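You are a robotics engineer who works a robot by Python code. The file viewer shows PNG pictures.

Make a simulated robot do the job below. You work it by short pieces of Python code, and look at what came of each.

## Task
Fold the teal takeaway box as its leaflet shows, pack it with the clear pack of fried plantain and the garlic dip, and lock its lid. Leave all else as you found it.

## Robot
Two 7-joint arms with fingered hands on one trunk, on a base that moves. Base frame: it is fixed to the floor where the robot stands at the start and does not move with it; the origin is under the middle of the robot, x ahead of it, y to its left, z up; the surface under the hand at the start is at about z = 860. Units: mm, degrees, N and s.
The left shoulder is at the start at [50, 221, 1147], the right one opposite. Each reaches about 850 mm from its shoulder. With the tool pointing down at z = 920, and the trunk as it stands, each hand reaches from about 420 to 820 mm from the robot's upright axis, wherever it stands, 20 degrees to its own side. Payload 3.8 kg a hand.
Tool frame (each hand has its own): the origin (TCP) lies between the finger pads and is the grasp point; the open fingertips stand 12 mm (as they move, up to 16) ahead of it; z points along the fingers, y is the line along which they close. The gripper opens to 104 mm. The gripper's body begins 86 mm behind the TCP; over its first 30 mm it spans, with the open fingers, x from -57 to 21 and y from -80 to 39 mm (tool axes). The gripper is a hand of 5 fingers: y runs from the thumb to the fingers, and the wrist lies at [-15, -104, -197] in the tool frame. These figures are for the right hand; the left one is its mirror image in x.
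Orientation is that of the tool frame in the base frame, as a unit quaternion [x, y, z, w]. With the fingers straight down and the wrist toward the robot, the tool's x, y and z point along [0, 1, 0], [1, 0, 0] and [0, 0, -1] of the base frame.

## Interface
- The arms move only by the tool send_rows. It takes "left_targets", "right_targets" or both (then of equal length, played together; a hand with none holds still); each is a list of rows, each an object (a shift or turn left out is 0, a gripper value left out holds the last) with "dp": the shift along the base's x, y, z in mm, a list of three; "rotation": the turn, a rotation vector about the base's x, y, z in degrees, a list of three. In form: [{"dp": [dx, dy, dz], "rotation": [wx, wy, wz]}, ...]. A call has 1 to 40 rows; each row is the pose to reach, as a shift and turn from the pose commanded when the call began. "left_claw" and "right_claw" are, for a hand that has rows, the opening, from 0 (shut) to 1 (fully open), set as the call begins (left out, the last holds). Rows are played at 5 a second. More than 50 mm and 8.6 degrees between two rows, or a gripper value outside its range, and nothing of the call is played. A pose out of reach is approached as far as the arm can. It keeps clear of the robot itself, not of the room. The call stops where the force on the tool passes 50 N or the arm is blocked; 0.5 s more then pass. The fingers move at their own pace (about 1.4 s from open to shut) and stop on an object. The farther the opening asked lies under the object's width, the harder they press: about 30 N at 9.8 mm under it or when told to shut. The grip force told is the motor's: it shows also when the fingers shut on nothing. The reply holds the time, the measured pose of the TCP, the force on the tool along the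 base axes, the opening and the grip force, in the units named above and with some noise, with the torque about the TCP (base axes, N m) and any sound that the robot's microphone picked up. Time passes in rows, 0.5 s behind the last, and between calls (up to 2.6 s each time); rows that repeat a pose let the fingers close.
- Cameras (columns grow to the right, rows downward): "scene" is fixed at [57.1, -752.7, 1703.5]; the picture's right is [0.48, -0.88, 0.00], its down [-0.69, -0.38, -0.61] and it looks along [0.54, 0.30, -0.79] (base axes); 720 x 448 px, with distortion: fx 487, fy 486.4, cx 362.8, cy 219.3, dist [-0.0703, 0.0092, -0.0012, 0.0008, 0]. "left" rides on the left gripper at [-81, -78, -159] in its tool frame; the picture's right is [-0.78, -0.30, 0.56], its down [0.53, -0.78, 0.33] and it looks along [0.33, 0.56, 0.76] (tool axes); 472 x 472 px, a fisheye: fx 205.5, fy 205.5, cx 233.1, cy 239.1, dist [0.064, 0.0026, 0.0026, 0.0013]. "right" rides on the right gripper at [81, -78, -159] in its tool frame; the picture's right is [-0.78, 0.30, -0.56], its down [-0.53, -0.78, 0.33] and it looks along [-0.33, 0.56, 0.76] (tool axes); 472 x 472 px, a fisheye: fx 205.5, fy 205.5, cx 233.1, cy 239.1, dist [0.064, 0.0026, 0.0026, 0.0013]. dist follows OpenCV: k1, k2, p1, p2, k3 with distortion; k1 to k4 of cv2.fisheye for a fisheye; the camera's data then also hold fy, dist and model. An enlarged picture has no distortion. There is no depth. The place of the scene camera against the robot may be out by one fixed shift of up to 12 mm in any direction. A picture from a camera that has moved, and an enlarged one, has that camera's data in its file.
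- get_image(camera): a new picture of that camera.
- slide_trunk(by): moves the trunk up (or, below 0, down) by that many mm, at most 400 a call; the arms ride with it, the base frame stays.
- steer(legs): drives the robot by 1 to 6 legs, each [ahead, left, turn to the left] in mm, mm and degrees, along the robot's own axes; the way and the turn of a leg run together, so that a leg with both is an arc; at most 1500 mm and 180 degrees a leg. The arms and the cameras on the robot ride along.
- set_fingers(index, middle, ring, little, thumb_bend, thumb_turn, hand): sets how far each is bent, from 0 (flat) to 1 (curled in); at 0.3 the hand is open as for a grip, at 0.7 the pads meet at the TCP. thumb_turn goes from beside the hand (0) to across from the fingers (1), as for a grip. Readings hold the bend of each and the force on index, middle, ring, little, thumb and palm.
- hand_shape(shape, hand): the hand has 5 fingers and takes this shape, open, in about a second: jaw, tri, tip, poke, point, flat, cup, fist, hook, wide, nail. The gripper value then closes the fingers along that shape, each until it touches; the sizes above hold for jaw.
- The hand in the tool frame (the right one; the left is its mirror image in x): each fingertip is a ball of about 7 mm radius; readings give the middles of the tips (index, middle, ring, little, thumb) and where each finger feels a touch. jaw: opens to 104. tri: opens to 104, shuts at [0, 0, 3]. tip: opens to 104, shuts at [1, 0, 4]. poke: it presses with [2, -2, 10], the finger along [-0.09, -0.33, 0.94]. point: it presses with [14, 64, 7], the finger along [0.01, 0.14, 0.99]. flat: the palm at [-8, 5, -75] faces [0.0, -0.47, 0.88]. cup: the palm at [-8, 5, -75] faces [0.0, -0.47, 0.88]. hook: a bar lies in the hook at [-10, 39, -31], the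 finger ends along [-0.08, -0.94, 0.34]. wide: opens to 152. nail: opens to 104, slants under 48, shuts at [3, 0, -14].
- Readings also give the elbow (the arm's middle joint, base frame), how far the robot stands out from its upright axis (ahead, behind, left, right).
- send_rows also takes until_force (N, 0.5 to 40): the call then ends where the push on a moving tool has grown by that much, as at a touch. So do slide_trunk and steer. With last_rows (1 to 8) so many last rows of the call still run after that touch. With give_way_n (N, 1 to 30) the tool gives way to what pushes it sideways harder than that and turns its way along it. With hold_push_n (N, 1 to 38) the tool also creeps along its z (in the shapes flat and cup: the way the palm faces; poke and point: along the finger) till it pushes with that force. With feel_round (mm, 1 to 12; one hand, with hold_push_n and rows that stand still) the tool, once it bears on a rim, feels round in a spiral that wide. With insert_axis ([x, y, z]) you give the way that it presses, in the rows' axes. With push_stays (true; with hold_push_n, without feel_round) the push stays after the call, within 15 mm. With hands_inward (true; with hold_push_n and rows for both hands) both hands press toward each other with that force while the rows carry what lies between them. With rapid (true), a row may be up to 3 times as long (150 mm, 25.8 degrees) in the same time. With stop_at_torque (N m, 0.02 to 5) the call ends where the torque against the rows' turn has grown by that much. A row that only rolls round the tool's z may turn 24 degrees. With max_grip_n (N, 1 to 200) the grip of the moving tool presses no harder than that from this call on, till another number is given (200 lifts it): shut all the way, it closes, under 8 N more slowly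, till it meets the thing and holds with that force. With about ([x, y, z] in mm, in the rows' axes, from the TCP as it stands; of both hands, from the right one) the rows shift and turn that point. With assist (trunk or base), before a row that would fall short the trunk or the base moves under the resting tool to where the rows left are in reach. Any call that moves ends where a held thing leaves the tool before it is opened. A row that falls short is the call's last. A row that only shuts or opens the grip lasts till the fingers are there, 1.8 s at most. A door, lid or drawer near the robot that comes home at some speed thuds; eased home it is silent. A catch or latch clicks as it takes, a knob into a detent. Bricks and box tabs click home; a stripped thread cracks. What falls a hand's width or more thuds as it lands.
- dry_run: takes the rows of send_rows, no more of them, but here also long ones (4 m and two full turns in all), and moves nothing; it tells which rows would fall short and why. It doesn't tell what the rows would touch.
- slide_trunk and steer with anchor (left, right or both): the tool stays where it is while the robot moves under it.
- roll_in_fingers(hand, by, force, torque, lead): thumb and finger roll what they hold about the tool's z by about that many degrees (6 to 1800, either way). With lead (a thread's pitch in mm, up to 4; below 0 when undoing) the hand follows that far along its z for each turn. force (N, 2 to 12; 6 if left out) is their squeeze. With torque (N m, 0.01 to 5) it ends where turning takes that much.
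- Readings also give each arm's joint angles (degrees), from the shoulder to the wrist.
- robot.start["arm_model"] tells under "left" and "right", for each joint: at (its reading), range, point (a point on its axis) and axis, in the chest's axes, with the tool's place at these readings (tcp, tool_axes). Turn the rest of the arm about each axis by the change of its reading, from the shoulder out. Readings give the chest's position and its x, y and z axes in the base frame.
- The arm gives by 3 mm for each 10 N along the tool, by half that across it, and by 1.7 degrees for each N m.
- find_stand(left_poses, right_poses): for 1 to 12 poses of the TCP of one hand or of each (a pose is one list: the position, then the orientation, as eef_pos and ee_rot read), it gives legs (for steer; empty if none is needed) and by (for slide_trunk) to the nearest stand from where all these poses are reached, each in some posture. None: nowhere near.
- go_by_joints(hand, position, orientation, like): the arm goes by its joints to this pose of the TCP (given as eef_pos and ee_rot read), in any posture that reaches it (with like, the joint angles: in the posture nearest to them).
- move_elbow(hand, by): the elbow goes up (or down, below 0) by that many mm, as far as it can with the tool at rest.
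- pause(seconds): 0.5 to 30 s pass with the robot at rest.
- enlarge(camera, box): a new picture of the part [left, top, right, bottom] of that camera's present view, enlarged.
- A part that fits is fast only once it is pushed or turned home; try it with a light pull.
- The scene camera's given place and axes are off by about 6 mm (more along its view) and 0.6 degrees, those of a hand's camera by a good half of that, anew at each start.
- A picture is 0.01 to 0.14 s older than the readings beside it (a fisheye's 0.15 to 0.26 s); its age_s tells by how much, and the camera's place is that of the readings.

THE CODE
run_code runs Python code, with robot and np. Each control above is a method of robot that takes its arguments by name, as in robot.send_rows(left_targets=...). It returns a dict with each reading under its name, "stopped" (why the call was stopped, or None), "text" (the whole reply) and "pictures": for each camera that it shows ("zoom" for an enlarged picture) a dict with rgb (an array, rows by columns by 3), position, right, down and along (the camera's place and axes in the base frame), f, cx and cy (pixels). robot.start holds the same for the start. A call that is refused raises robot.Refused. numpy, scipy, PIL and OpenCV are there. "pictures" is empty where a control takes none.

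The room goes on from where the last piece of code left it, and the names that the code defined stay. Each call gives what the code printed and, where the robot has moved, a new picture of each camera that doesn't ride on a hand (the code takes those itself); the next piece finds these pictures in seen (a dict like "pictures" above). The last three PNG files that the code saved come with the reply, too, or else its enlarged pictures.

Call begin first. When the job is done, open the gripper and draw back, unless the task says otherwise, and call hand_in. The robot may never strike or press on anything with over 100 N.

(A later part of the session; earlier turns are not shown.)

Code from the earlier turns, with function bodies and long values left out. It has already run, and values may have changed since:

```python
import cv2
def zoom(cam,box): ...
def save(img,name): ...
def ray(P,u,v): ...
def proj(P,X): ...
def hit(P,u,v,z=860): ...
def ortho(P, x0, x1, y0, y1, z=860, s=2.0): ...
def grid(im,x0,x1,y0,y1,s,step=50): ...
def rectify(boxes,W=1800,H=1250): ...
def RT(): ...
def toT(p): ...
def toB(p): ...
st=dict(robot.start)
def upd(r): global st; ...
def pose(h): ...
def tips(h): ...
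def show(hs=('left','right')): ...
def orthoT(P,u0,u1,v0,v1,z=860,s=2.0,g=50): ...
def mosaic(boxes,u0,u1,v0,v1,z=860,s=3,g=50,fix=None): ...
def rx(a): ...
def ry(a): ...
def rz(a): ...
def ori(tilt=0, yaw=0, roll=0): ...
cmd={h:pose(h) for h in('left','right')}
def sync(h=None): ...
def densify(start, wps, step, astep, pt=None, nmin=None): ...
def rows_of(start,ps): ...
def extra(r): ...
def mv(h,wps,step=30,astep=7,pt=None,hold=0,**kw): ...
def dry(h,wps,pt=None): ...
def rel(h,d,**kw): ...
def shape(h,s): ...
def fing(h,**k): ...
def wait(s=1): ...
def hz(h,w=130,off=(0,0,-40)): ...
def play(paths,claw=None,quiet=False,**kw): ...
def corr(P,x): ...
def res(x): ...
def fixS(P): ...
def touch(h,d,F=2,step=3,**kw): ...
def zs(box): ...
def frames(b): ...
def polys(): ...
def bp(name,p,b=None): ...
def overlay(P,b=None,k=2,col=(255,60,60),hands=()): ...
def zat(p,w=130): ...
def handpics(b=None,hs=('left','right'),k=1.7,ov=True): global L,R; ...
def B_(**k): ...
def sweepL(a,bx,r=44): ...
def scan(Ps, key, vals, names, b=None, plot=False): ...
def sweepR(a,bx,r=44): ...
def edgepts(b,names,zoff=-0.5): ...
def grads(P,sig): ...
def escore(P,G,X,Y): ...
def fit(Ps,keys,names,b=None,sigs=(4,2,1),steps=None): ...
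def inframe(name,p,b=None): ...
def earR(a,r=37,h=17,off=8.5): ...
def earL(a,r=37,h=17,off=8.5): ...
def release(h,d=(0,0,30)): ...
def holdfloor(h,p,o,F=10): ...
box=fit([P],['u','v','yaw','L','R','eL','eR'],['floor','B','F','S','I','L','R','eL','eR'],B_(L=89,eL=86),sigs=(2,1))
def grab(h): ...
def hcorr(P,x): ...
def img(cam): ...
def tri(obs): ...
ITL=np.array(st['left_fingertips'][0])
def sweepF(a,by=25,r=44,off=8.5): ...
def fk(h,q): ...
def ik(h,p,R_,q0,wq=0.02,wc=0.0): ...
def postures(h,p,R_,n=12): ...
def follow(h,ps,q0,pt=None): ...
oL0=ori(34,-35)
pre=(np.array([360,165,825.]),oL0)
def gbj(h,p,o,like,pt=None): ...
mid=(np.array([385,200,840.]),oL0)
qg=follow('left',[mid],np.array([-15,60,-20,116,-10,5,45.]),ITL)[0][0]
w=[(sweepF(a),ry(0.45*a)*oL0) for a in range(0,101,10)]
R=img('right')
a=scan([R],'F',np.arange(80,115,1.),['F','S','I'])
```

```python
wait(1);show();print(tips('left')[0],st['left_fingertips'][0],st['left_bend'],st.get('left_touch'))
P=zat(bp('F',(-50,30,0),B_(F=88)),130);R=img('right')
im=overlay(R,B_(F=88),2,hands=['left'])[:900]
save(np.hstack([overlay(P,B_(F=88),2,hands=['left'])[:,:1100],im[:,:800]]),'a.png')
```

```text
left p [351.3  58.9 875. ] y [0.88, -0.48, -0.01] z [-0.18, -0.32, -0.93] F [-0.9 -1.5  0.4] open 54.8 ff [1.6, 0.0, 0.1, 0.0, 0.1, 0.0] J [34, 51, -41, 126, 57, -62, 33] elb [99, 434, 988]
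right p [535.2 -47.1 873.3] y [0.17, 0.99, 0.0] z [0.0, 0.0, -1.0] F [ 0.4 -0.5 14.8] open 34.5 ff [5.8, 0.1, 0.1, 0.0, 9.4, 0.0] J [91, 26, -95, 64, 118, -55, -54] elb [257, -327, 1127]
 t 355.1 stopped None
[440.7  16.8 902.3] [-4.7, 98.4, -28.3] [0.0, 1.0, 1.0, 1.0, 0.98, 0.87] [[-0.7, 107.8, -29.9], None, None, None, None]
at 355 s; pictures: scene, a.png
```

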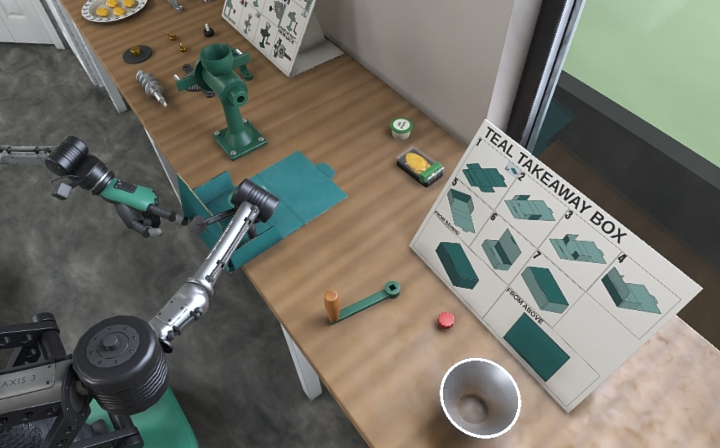

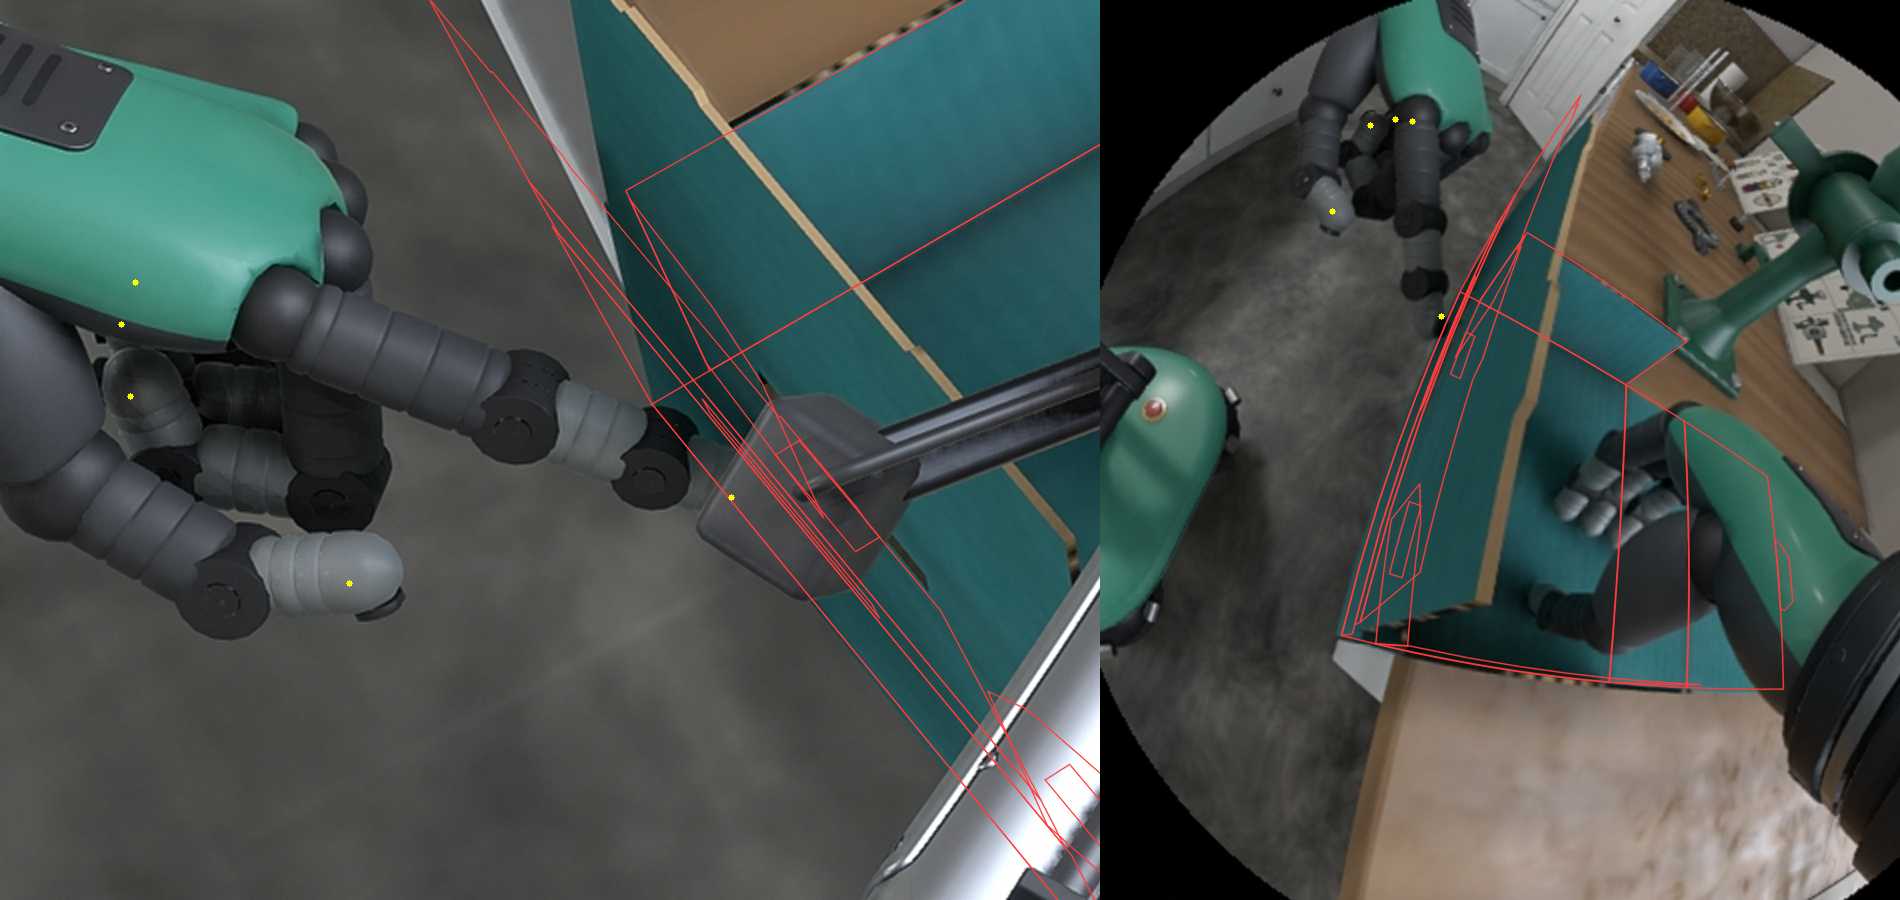

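```python
sync('left')
mv('left',[(sweepF(a,r=42),ry(0.45*80)*oL0) for a in (75,60,45)]+[(np.array([365,40,875.]),ry(0.45*80)*oL0),(np.array([350,110,900.]),ry(0.45*80)*oL0)],pt=ITL,step=8,hold=1)
R=img('right');box['F']=scan([R],'F',np.arange(40,100,1.),['F','S','I'])
release('right',(0,0,15))
R=img('right');box=fit([R],['u','v','yaw','F'],['floor','F','S','I','L','B'],sigs=(2,1))
oH=ori(0,84)
mv('right',(bp('floor',(108,-46,22)),oH),hold=2,quiet=True)
touch('right',(0,0,-20),F=4,step=2)
mv('right',(cmd['right'][0],cmd['right'][1]),hold=7,hold_push_n=17,push_stays=True)
print([inframe('floor',t).round() for t in tips('right')])
save(handpics(),'a.png')
```

```text
left p [269.  157.4 868.5] y [0.88, -0.47, 0.05] z [-0.12, -0.32, -0.94] F [-0.  -0.1  0. ] open 50.5 ff [0.0, 0.1, 0.0, 0.1, 0.0, 0.1] J [11, 96, -32, 143, 64, -24, 37] elb [15, 513, 1174]
 t 360.2 stopped None
F best per view [66.] sum 66.0
  !! off target right [ 0.7 -1.2 -9.4]
{'u': 447.9, 'v': -10.9, 'yaw': 3.8, 'F': 66.7} 7.55
  >> stopped in row 7 (right hand): the force on the tool changed by as much as was asked; the commanded pose now lies on the row's line, as far along as the tool got
right p [558.6 -49.9 874. ] y [0.1, 0.99, -0.0] z [0.0, -0.0, -1.0] F [-0.9  0.3  1.2] open 33.1 ff [0.0, 0.0, 0.1, 0.0, 0.7, 0.0] J [89, 20, -91, 51, 120, -62, -64] elb [269, -296, 1118]
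 t 365.2 stopped None
  tips [[555.2, -25.3, 870.5], [572.3, -26.7, 870.9], [555.7, -74.7, 870.3]] stopped in row 7 (right hand): the force on the tool changed by as much as was asked; the commanded pose now lies on the row's line, as far along as the tool got
right p [558.6 -49.4 873.5] y [0.11, 0.99, -0.0] z [0.0, -0.0, -1.0] F [-1.6 -1.3 17.1] open 34.5 ff [5.4, 0.0, 0.0, 0.1, 11.7, 0.1] J [89, 20, -91, 50, 120, -62, -64] elb [270, -294, 1119]
 t 367.1 stopped None
[array([106., -21.,   9.]), array([123., -24.,   9.]), array([139., -26.,  13.]), array([155., -26.,  24.]), array([103., -70.,   9.])]
at 367 s; pictures: scene, a.png
```

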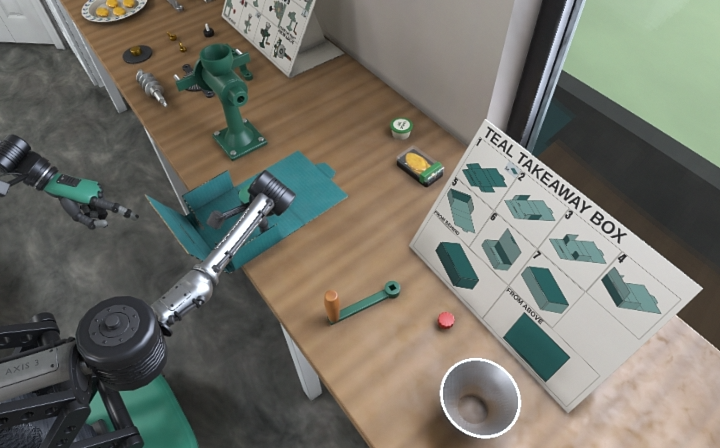

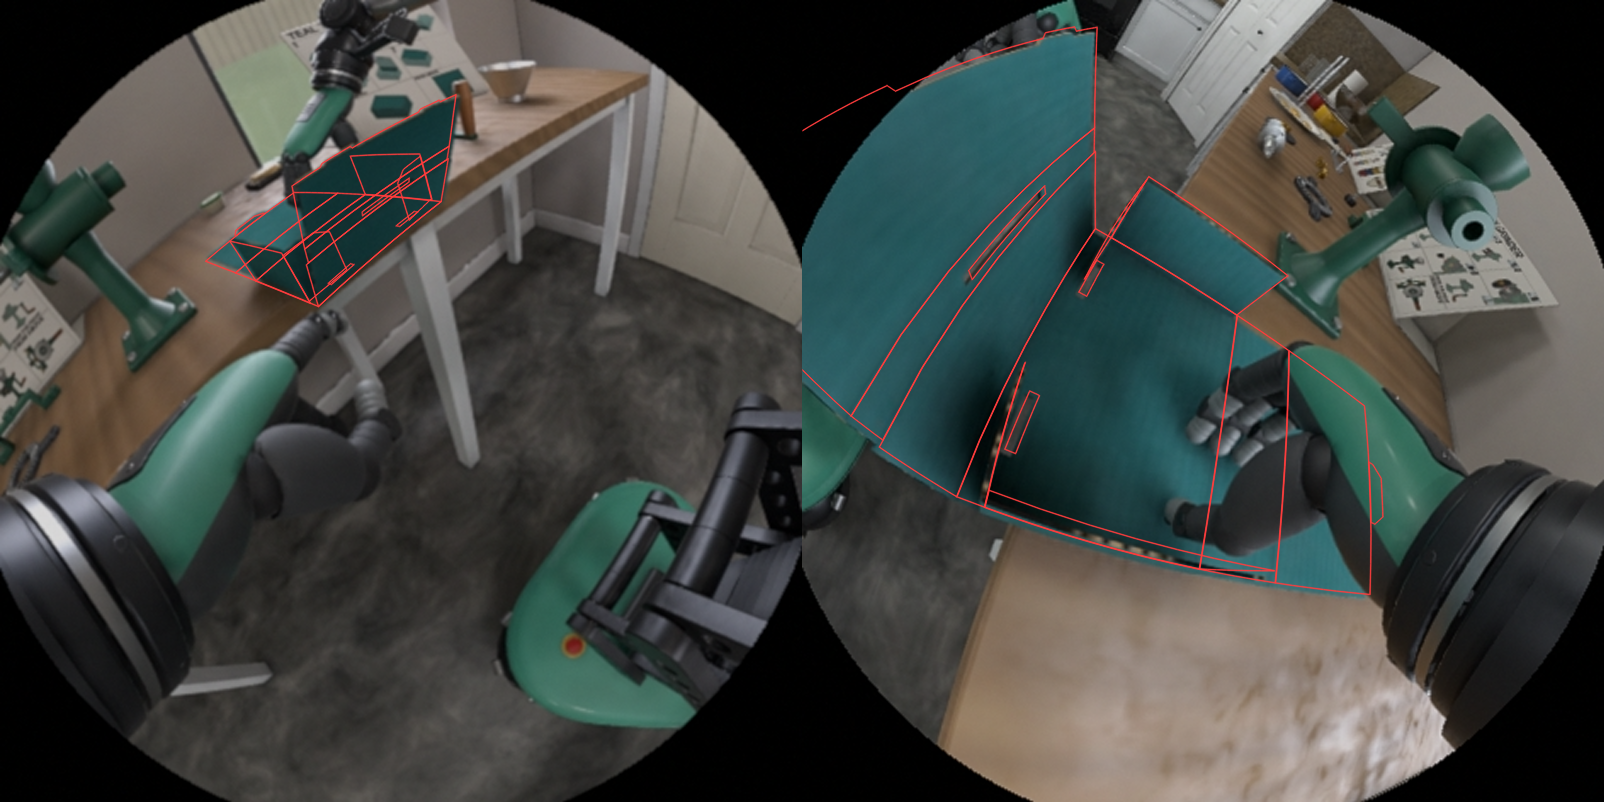

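```python
mv('left',((330,170,960),ori(15,-15)),quiet=True)
shape('left','jaw');wait(1);fing('left',index=0.55,middle=0.55,ring=0.55,little=0.5);wait(1);sync('left')
print(st['left_fingertips'])
MTL=np.array(st['left_fingertips'][1])
def oB(t,dy=0): return ori(t,box['yaw']+dy)
def chain(F,S,I,r,by=12,off=8.5): return bp('I',(-r,by,-off),B_(F=F,S=S,I=I))
plan=[(67,0,0,42,15),(80,3,2,42,12),(92,10,8,42,8),(100,20,15,41,4),(102,38,26,39,0),(97,55,30,38,0),(91,72,32,36,0),(89,88,34,35,0),(89,96,45,33,0),(89,96,65,31,0),(90,93,80,30,0),(90,90,90,29,0)]
for F_,S_,I_,r_,t_ in plan: print((F_,S_,I_),inframe('floor',chain(F_,S_,I_,r_)).round())
wB=[(chain(F_,S_,I_,r_),oB(t_)) for F_,S_,I_,r_,t_ in plan]
preB=(chain(67,0,0,42,off=30),oB(15))
dry('left',[(preB[0]+[0,130,0],preB[1]),preB]+wB,pt=MTL)
```

```text
>> left hand out of reach, approached as far as the arm can: row 1 (row 1: joint 4 at its end (1 is at the shoulder); short by 11.0 mm and 3.0 degrees)
  !! off target left [-53.3 -11.3 -83.2]
left jaw [0.31, 0.33, 0.34, 0.4, 0.32, 0.97] [[-6.0, 57.9, 2.9], [10.0, 55.4, 4.0], [27.9, 53.6, 2.3], [42.9, 48.3, -14.7], [-0.8, -55.6, 3.0]] []
left [0.53, 0.55, 0.55, 0.46, 0.34, 0.98] [[-5.6, 28.0, 5.3], [10.8, 26.1, 4.2], [27.7, 27.0, 0.0], [43.9, 41.5, -11.9], [-0.5, -60.4, 2.0]] [0.0, 0.0, 0.0, 0.1, 0.1, 0.0] []
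[[-6.4, 27.2, 3.8], [10.8, 26.1, 4.2], [27.7, 27.0, 0.0], [42.3, 34.9, -12.2], [0.8, -59.6, 0.2]]
(67, 0, 0) [-53.  12. 103.]
(80, 3, 2) [-24.  12. 113.]
(92, 10, 8) [ 12.  12. 115.]
(100, 20, 15) [ 41.  12. 105.]
(102, 38, 26) [60. 12. 84.]
(97, 55, 30) [59. 12. 72.]
(91, 72, 32) [53. 12. 61.]
(89, 88, 34) [49. 12. 48.]
(89, 96, 45) [42. 12. 36.]
(89, 96, 65) [33. 12. 30.]
(90, 93, 80) [28. 12. 28.]
(90, 90, 90) [24. 12. 28.]
left hand would fall short: row 1, 2, 3, 4, 5 (row 1: joint 4 at its end (1 is at the shoulder); short by 55.0 mm and 19.0 degrees; another posture of the arm reaches the last pose; with assist the robot looks for a place from which the rows are in reach)
left fingertips at the last pose, as now bent (base frame): [[426.0, -208.0, 889.0], [431.0, -192.0, 889.0], [438.0, -176.0, 893.0], [452.0, -165.0, 905.0], [347.0, -172.0, 893.0]]
at 372 s; pictures: scene
```

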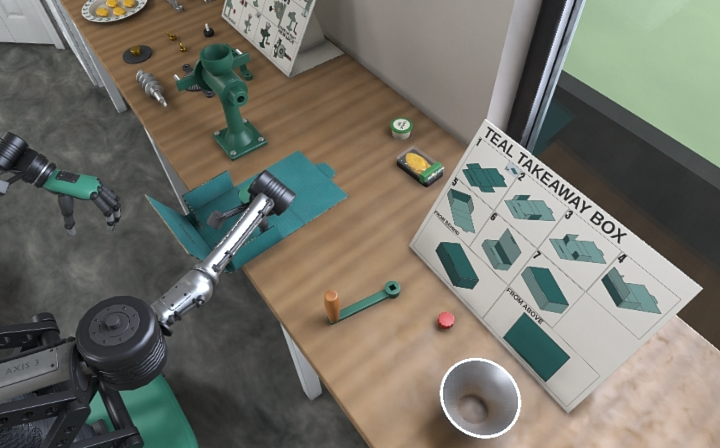

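```python
wait(0.5);sync('left');show('left')
preB=(chain(67,0,0,42,off=26),oB(10))
wB[0]=(wB[0][0],oB(10));wB[1]=(wB[1][0],oB(10))
way=[(np.array([335,90,885.]),ori(3,-12)),(np.array([350,-3,900.]),oB(6)),preB]
dry('left',way+wB,pt=MTL)
_=follow('left',way+wB[::3],np.array(st['left_joint angles']),MTL)
```

```text
left p [276.8 158.6 876.7] y [0.89, -0.45, 0.07] z [-0.08, -0.3, -0.95] F [ 0.1 -0.2 -0.4] open 71.5 ff [0.1, 0.0, 0.1, 0.1, 0.1, 0.1] J [12, 96, -32, 144, 59, -26, 43] elb [10, 513, 1179]
 t 372.2 stopped None
left hand would fall short: row 1, 2, 3, 4, 5 (row 1: joint 4 at its end (1 is at the shoulder); short by 78.0 mm and 23.0 degrees; another posture of the arm reaches the last pose; with assist the robot looks for a place from which the rows are in reach)
left fingertips at the last pose, as now bent (base frame): [[426.0, -208.0, 889.0], [431.0, -192.0, 889.0], [438.0, -176.0, 893.0], [452.0, -165.0, 905.0], [347.0, -172.0, 893.0]]
[38, 49, -54, 144, 22, -90, 59] 3.7 0
[47, 19, -67, 129, 4, -113, 73] 0.0 2
[60, 19, -67, 128, 12, -115, 75] 0.0 0
[62, 19, -66, 126, 15, -113, 75] 0.0 2
[67, 18, -60, 106, 24, -102, 65] 0.0 13
[65, 18, -61, 100, 26, -97, 65] 0.0 18
[62, 20, -64, 104, 24, -96, 68] 0.0 19
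at 372 s; pictures: scene
```

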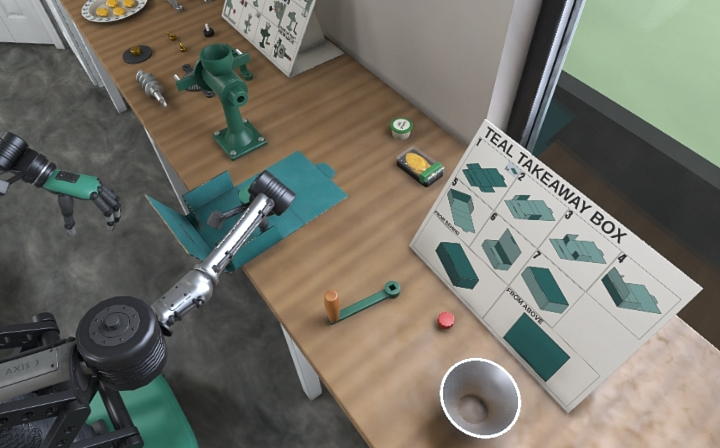

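```python
release('right',(0,0,70))
r=upd(robot.steer(legs=[[0,0,17]],anchor='both'));print(extra(r));wait(1.5);sync();show();print(st['robot x, y, heading'])
L=img('left');R=img('right')
nm=['floor','F','S','I','L','B','R']
b1=fit([L],['u','v','yaw'],['F','I'],sigs=(2,1));b2=fit([R],['u','v','yaw'],nm,sigs=(4,2,1))
print({k:round(box[k],1) for k in('u','v','yaw')})
save(np.hstack([overlay(L,box,1.7),overlay(R,b2,1.7)]),'a.png')
```

```text
!! off target right [-1.2  0.  -8.5]
[]
left p [278.  160.6 876.5] y [0.89, -0.45, 0.06] z [-0.08, -0.3, -0.95] F [-0.5  0.6  0.1] open 71.5 ff [0.0, 0.0, 0.0, 0.0, 0.0, 0.0] J [30, 55, -40, 132, 64, -59, 18] elb [-57, 468, 998]
right p [558.6 -46.3 933.4] y [0.1, 1.0, -0.01] z [0.0, -0.01, -1.0] F [ 0.3 -0.5  0. ] open 35.6 ff [0.1, 0.0, 0.0, 0.2, 0.0, 0.1] J [94, 54, -90, 79, 116, -61, -50] elb [303, -349, 1147]
 t 379.2 stopped None
[-50.6, 24.9, -7.5]
{'u': 446.3, 'v': -11.5, 'yaw': 3.7} 9.2
{'u': 447.1, 'v': -11.5, 'yaw': 3.5} 7.9
{'u': 447.9, 'v': -10.9, 'yaw': 3.8}
at 379 s; pictures: scene, a.png
```

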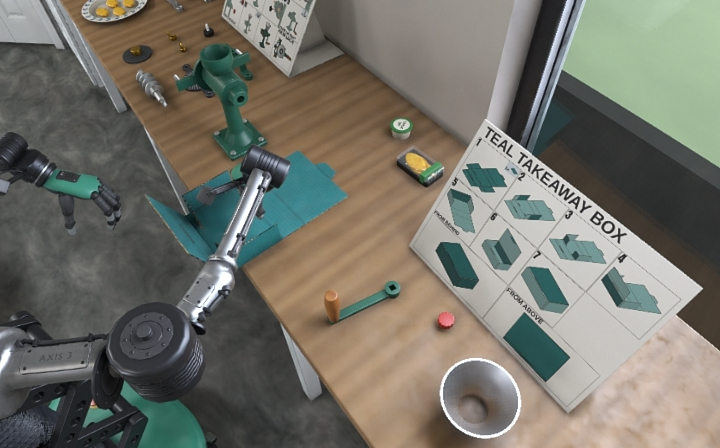

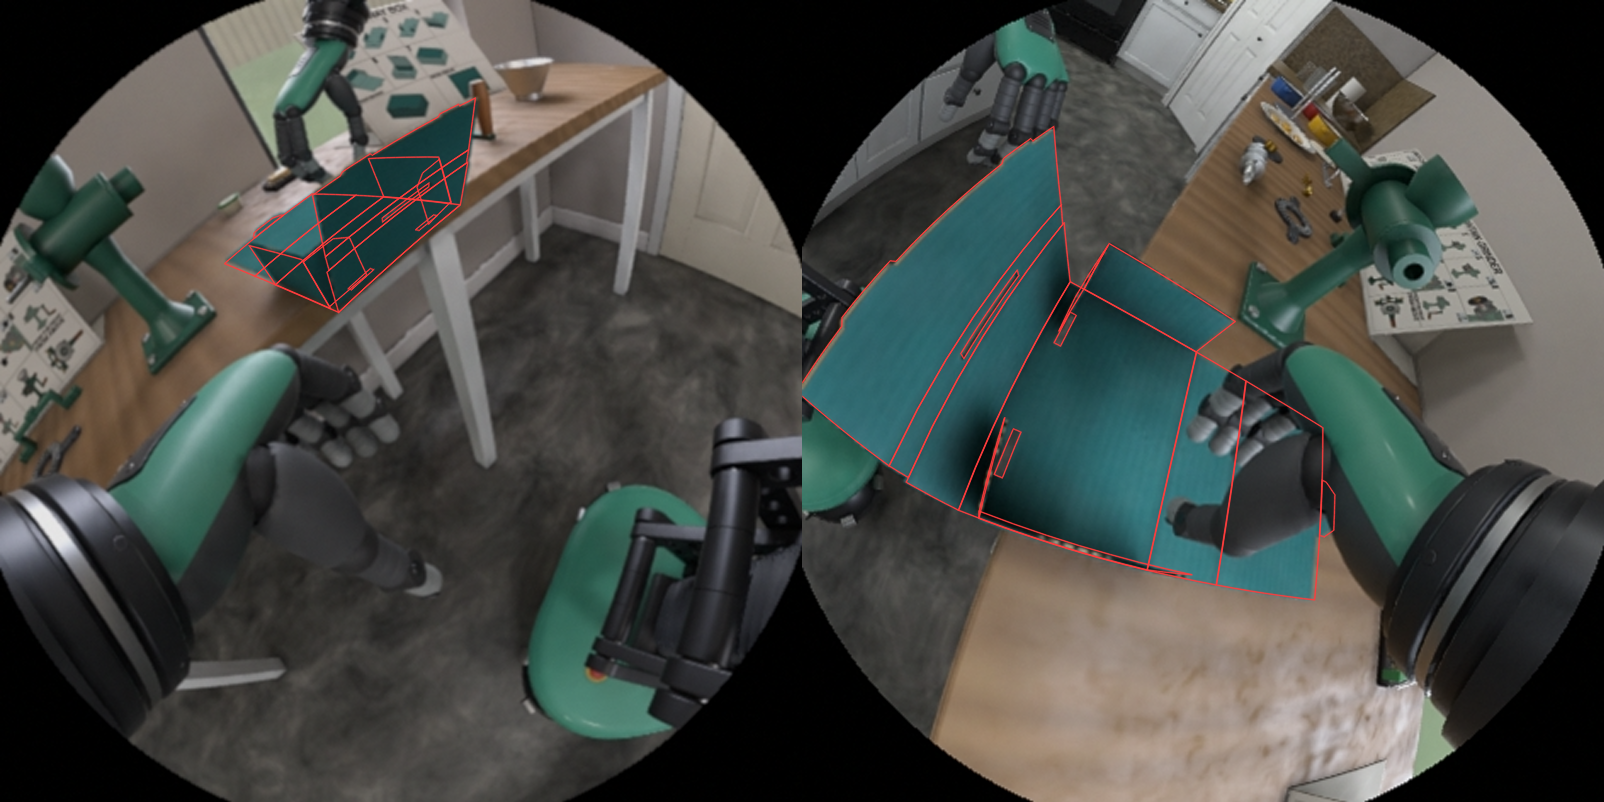

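```python
box.update(u=447.3,v=-11.4,yaw=3.6)
mv('right',(bp('floor',(108,-46,22)),oH),hold=2,quiet=True)
touch('right',(0,0,-20),F=4,step=2)
mv('right',(cmd['right'][0],cmd['right'][1]),hold=7,hold_push_n=17,push_stays=True)
plan=[(67,0,0,42,18),(80,3,2,42,15),(92,10,8,42,10),(100,20,15,41,5),(102,38,26,39,0),(97,55,30,38,0),(91,72,32,36,0),(89,88,34,35,0),(89,96,45,33,0),(89,96,65,31,0),(90,93,80,30,0),(90,90,90,29,0)]
wB=[(chain(F_,S_,I_,r_),oB(t_)) for F_,S_,I_,r_,t_ in plan]
preB=(chain(67,0,0,42,off=28),oB(18))
way=[(np.array([335,90,895.]),ori(10,-18)),(np.array([352,-3,915.]),oB(18)),preB]
dry('left',way+wB,pt=MTL)
_=follow('left',way+wB[::3],np.array(st['left_joint angles']),MTL)
```

```text
>> stopped in row 8 (right hand): the force on the tool changed by as much as was asked; the commanded pose now lies on the row's line, as far along as the tool got
right p [558.3 -50.5 873.6] y [0.1, 0.99, -0.01] z [-0.01, -0.01, -1.0] F [ 0.3 -0.7  1.3] open 35.6 ff [0.0, 0.0, 0.0, 0.0, 1.2, 0.0] J [87, 53, -90, 77, 115, -56, -54] elb [300, -346, 1125]
 t 382.6 stopped None
  tips [[554.9, -25.9, 870.0], [572.0, -27.3, 870.2], [555.4, -75.3, 870.1]] stopped in row 8 (right hand): the force on the tool changed by as much as was asked; the commanded pose now lies on the row's line, as far along as the tool got
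right p [558.7 -51.4 873.9] y [0.11, 0.99, -0.01] z [-0.0, -0.01, -1.0] F [-0.5 -3.5 16.3] open 34.4 ff [1.7, 0.0, 0.0, 0.0, 14.0, 0.1] J [87, 53, -89, 77, 115, -56, -53] elb [301, -348, 1125]
 t 384.5 stopped None
every row is in reach
left fingertips at the last pose, as now bent (base frame): [[423.0, -208.0, 890.0], [429.0, -192.0, 890.0], [436.0, -176.0, 894.0], [449.0, -165.0, 906.0], [344.0, -171.0, 892.0]]
[36, 33, -56, 136, 18, -80, 37] 0.0 8
[38, 4, -73, 122, -18, -99, 57] 0.0 16
[42, 0, -68, 120, -14, -102, 53] 0.0 13
[44, -1, -65, 117, -12, -101, 52] 0.0 14
[56, -11, -53, 91, 5, -97, 44] 0.0 12
[57, -11, -54, 83, 9, -93, 45] 0.0 12
[53, -7, -58, 87, 9, -92, 48] 0.0 16
at 385 s; pictures: scene
```

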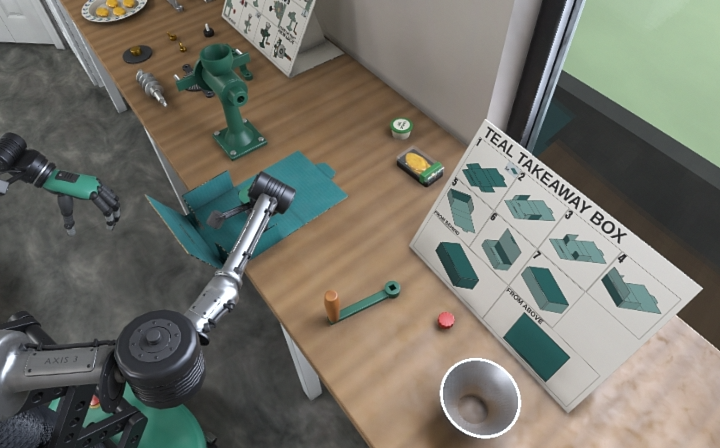

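```python
mv('left',way,pt=MTL,step=20,hold=1)
a=handpics()
mv('left',wB[:4],pt=MTL,step=6,astep=3,until_force=8,hold=2)
def rep():
    print('tips',[inframe('floor',t).round().tolist() for t in tips('left')],st.get('left_touch'));show('right')
rep()
b=handpics(B_(F=100,S=20,I=15))
save(np.vstack([a,b]),'a.png')
```

```text
left p [349.3 -15.4 953.1] y [0.95, 0.05, 0.31] z [0.31, 0.02, -0.95] F [0.2 0.8 0.5] open 71.5 ff [0.0, 0.0, 0.1, 0.1, 0.1, 0.0] J [43, 0, -68, 120, -13, -103, 54] elb [100, 251, 928]
 t 387.9 stopped None
left p [459.3 -10.2 967. ] y [0.99, 0.06, 0.09] z [0.09, 0.01, -1.0] F [-1.7 -0.3  0.9] open 71.6 ff [0.1, 0.9, 0.0, 0.1, 0.1, 0.1] J [73, -1, -68, 92, 25, -93, 61] elb [186, 270, 1047]
 t 394.2 stopped None
tips [[39.0, -6.0, 105.0], [36.0, 13.0, 104.0], [39.0, 28.0, 108.0], [46.0, 43.0, 121.0], [-47.0, 1.0, 100.0]] [None, [12.6, 42.6, -0.7], None, None, None]
right p [559.  -50.7 874.1] y [0.11, 0.99, -0.0] z [0.0, -0.0, -1.0] F [ 0.3 -0.9 18.1] open 31.9 ff [0.5, 3.3, 0.0, 0.0, 14.6, 0.1] J [87, 53, -89, 77, 115, -56, -54] elb [300, -347, 1122]
 t 394.2 stopped None
at 394 s; pictures: scene, a.png
```

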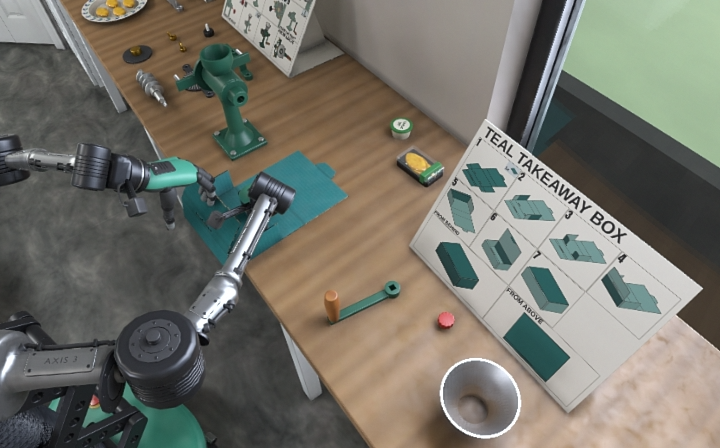

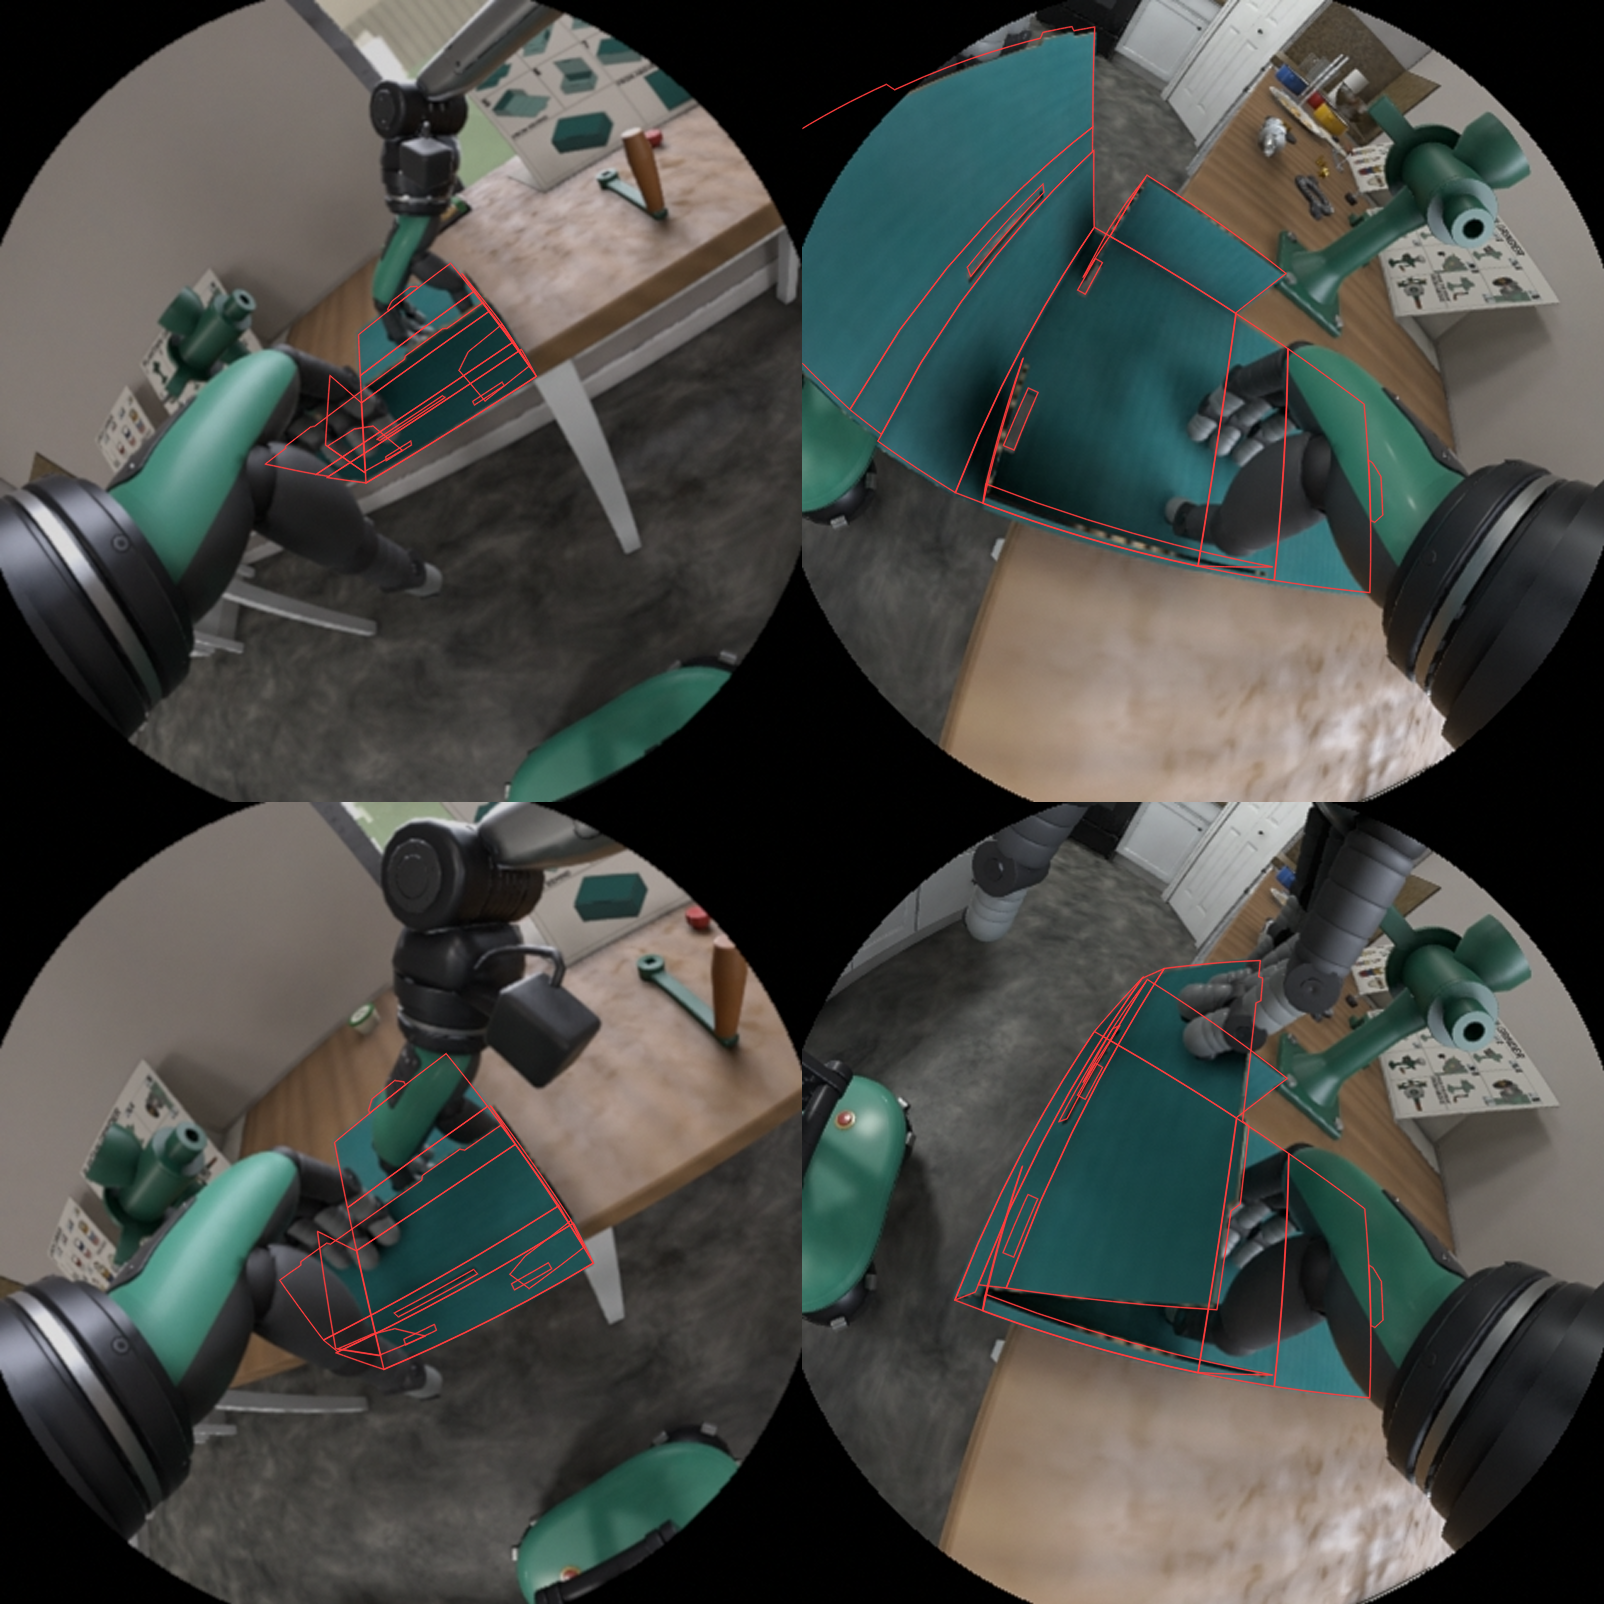

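```python
mv('left',wB[4:6],pt=MTL,step=4,astep=3,until_force=8,hold=2)
rep()
L=img('left');R=img('right')
b1=fit([L,R],['F','S','I'],['F','S','I'],B_(F=98,S=55,I=30),sigs=(4,2,1))
save(np.hstack([overlay(L,b1,1.9),overlay(R,b1,1.9)]),'a.png')
```

```text
left p [478.4  -7.5 937.2] y [1.0, 0.06, 0.0] z [0.0, -0.0, -1.0] F [ 1.1 -0.6  2.4] open 70.7 ff [0.0, 2.1, 0.0, 0.0, 0.0, 0.0] J [80, -1, -76, 82, 37, -85, 64] elb [200, 278, 1081]
 t 398.1 stopped None
tips [[57.0, -4.0, 72.0], [60.0, 13.0, 70.0], [58.0, 30.0, 76.0], [66.0, 44.0, 89.0], [-28.0, 2.0, 75.0]] [None, [8.0, 26.7, 14.2], None, None, None]
right p [557.3 -48.8 873.9] y [0.11, 0.99, 0.0] z [0.0, 0.0, -1.0] F [-0.5 -0.2 18.2] open 35.4 ff [4.0, 0.0, 0.1, 0.1, 13.6, 0.0] J [87, 53, -89, 77, 115, -56, -54] elb [300, -347, 1122]
 t 398.1 stopped None
{'F': 105.1, 'S': 57.3, 'I': 21.5} 11.11
at 398 s; pictures: scene, a.png
```

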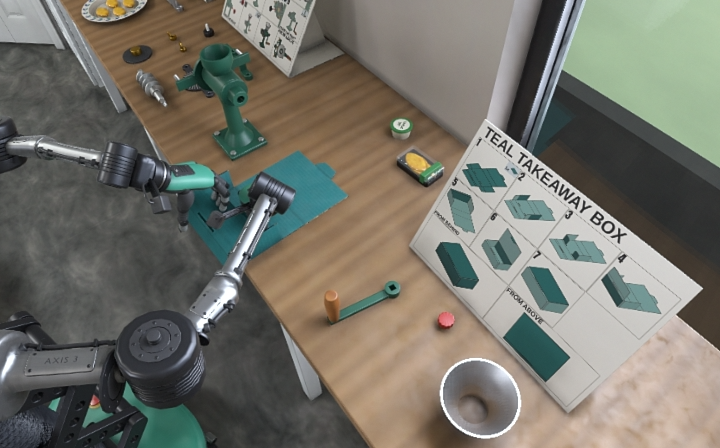

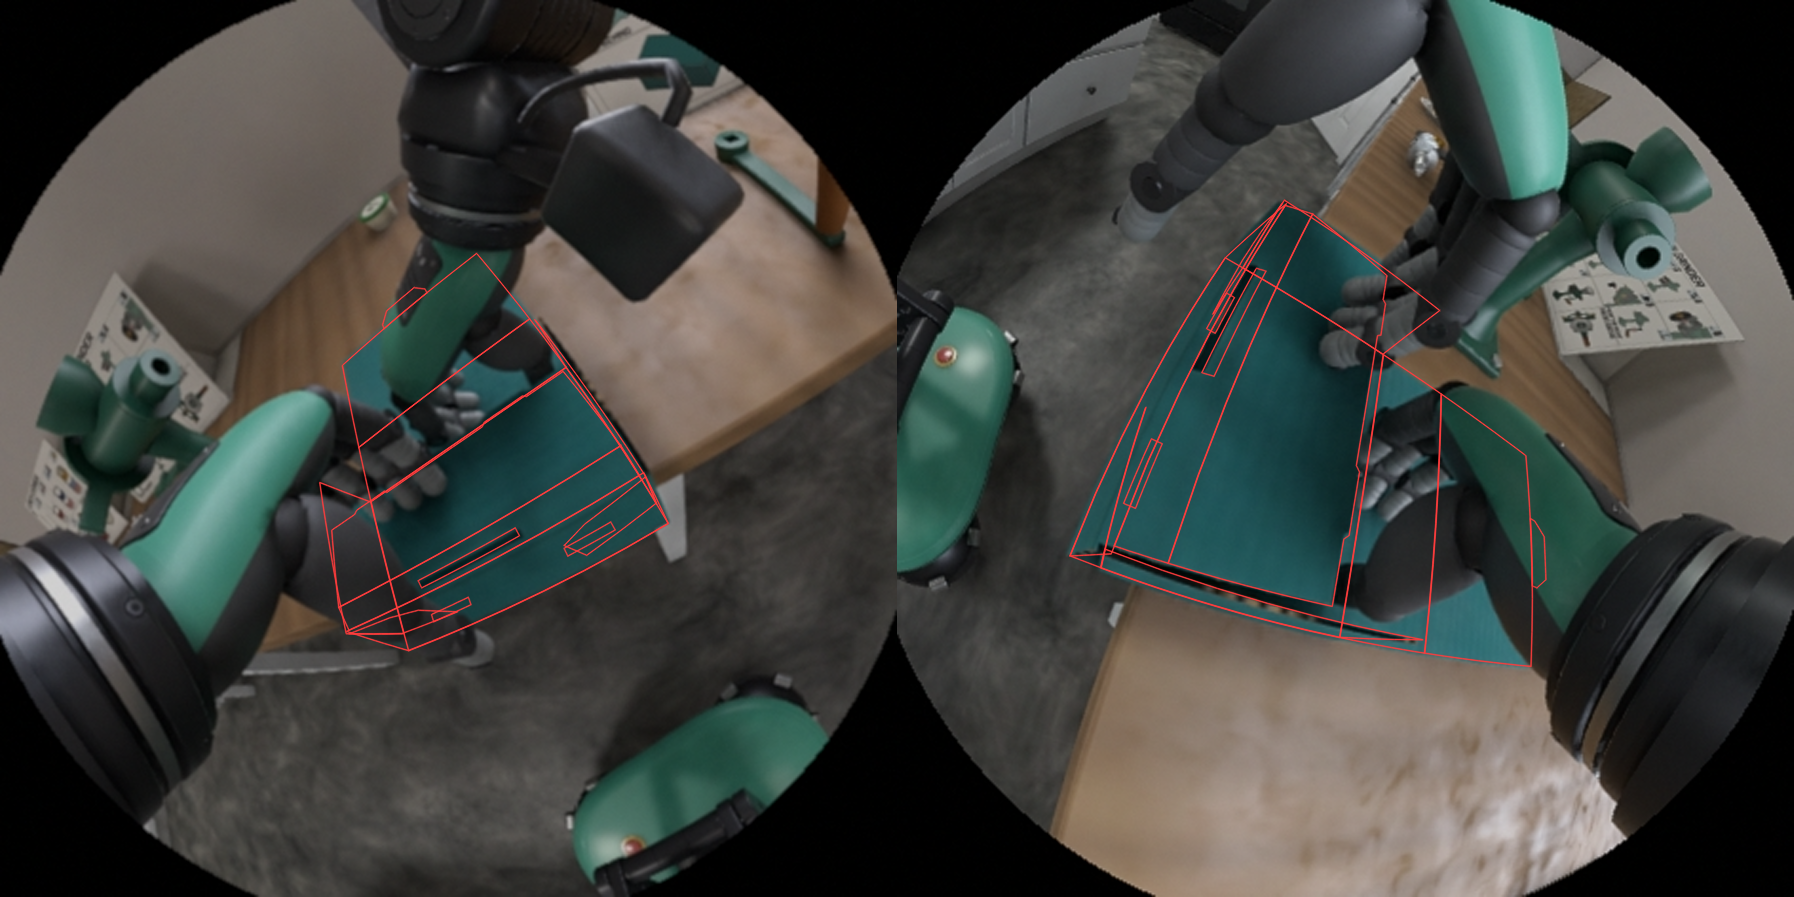

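```python
b1=fit([R],['F','S','I'],['F','S','I'],B_(F=102,S=58,I=23),sigs=(2,1))
print(inframe('I',tips('left')[1],b1))
print(inframe('floor',chain(98,72,26,32,off=10)),inframe('floor',chain(93,84,32,31,off=10)))
mv('left',[(chain(98,72,26,32,off=10),oB(0)),(chain(93,84,32,31,off=10),oB(0))],pt=MTL,step=3,until_force=8,hold=2)
rep()
L=img('left');R=img('right')
b1=fit([L,R],['F','S','I'],['F','S','I'],B_(F=95,S=84,I=30),sigs=(4,2,1))
save(np.hstack([overlay(L,b1,1.9),overlay(R,b1,1.9)]),'a.png')
```

```text
{'F': 101.1, 'S': 71.1, 'I': 5.5} 6.84
[-33.4  13.4 -10.5]
[57.  12.  60.5] [50.6 12.  52. ]
left p [471.1  -7.7 917.8] y [1.0, 0.06, 0.01] z [0.01, -0.0, -1.0] F [ 1.4 -0.2  3.3] open 70.7 ff [0.0, 2.4, 0.0, 0.0, 0.0, 0.1] J [78, 0, -78, 84, 35, -84, 66] elb [197, 279, 1069]
 t 400.4 stopped None
tips [[50.0, -4.0, 53.0], [55.0, 13.0, 51.0], [51.0, 30.0, 57.0], [59.0, 44.0, 69.0], [-36.0, 3.0, 55.0]] [None, [13.0, 30.4, 14.3], None, None, None]
right p [558.4 -48.7 874.9] y [0.11, 0.99, 0.0] z [-0.0, 0.0, -1.0] F [-0.   1.  16.3] open 33.6 ff [2.2, 3.1, 0.1, 0.0, 11.2, 0.0] J [87, 53, -89, 77, 115, -56, -54] elb [300, -347, 1122]
 t 400.4 stopped None
{'F': 95.5, 'S': 92.4, 'I': 26.5} 10.95
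at 400 s; pictures: scene, a.png
```

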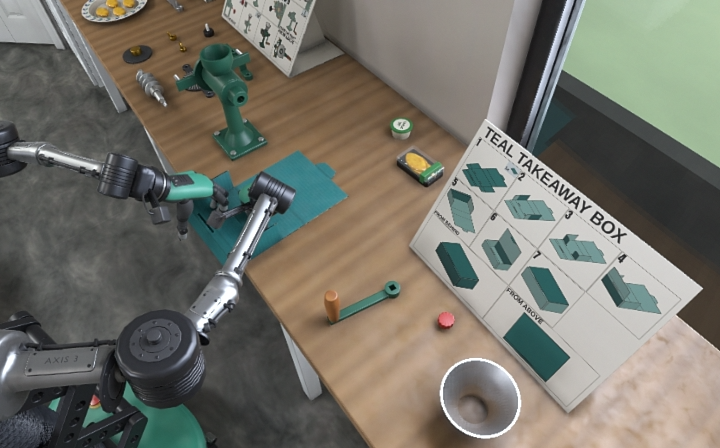

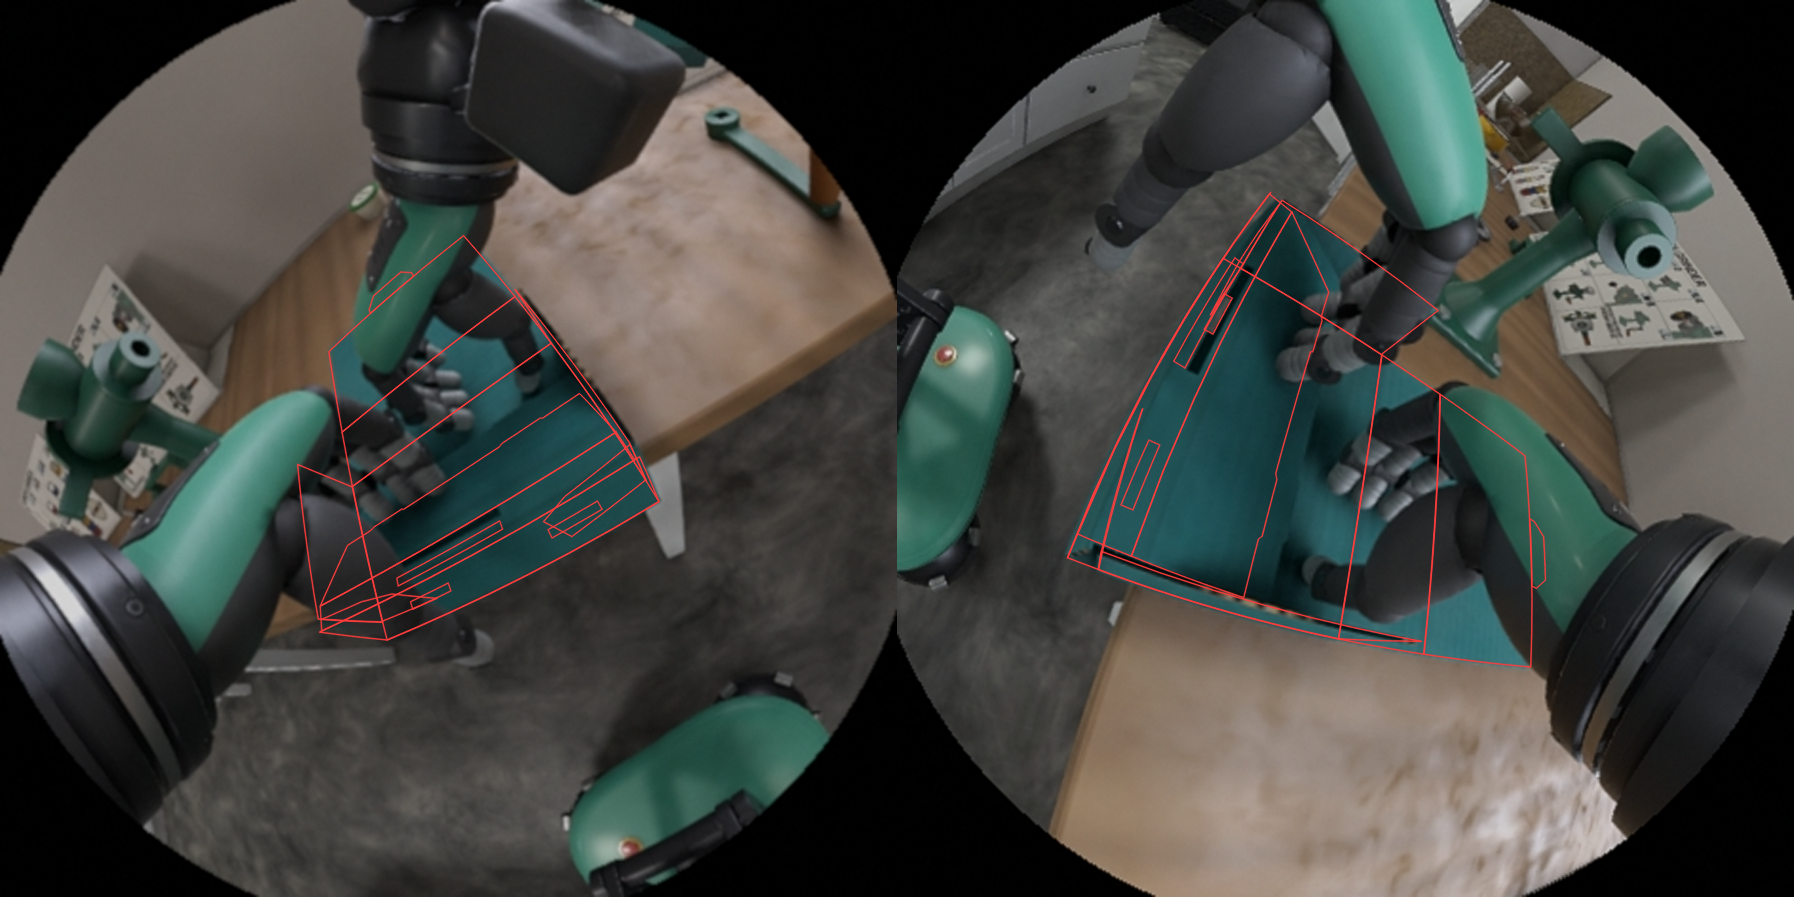

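```python
import itertools
def gridfit(Ps,ranges,names,b=None,sig=1.2,top=3):
    b=dict(b or box);Gs=[grads(P,sig if P['f']<500 else 2*sig) for P in Ps];keys=list(ranges);out=[]
    for vals in itertools.product(*ranges.values()):
        bb=dict(b);bb.update(zip(keys,vals));X,Y=edgepts(bb,names)
        out.append((sum(escore(P,G,X,Y) for P,G in zip(Ps,Gs)),vals))
    out.sort(reverse=True);print([(round(float(s),2),tuple(map(float,v))) for s,v in out[:top]])
    b.update(zip(keys,map(float,out[0][1])));return b
b1=gridfit([L,R],dict(F=np.arange(92,107,2),S=np.arange(65,100,4),I=np.arange(10,45,4)),['S','I'])
b1=fit([L,R],['F','S','I'],['S','I'],b1,sigs=(1.5,))
print(inframe('I',tips('left')[1],b1))
def hzoom(h,p,w=150):
    P0=L if h=='left' else R
    uv=proj(P0,toB(p))[0];x=int(np.clip(uv[0]-w/2,0,472-w));y=int(np.clip(uv[1]-w/2,0,472-w))
    P=robot.enlarge(camera=h,box=[x,y,x+w,y+w])['pictures']['zoom']
    return P
Pz=hzoom('right',bp('floor',(30,-50,50)),170)
print({k:v for k,v in Pz.items() if k!='rgb'}, R['along'])
save(np.hstack([overlay(R,b1,1.9),cv2.resize(Pz['rgb'],(897,897),interpolation=cv2.INTER_CUBIC)]),'a.png')
```

```text
[(12.19, (94.0, 77.0, 14.0)), (12.17, (94.0, 73.0, 18.0)), (12.15, (94.0, 77.0, 10.0))]
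{'F': 93.4, 'S': 79.1, 'I': 10.1} 10.75
[-36.4  13.4   6.5]
{'position': array([ 379.5, -301.8, 1033.4]), 'right': array([ 0.8, -0.1,  0.6]), 'down': array([ 0.1, -0.9, -0.3]), 'along': array([ 0.6,  0.3, -0.8]), 'f': 452.2, 'cx': 441.1, 'cy': 261.0, 'age_s': 0.257} [ 0.6  0.3 -0.8]
at 400 s; pictures: a.png
```

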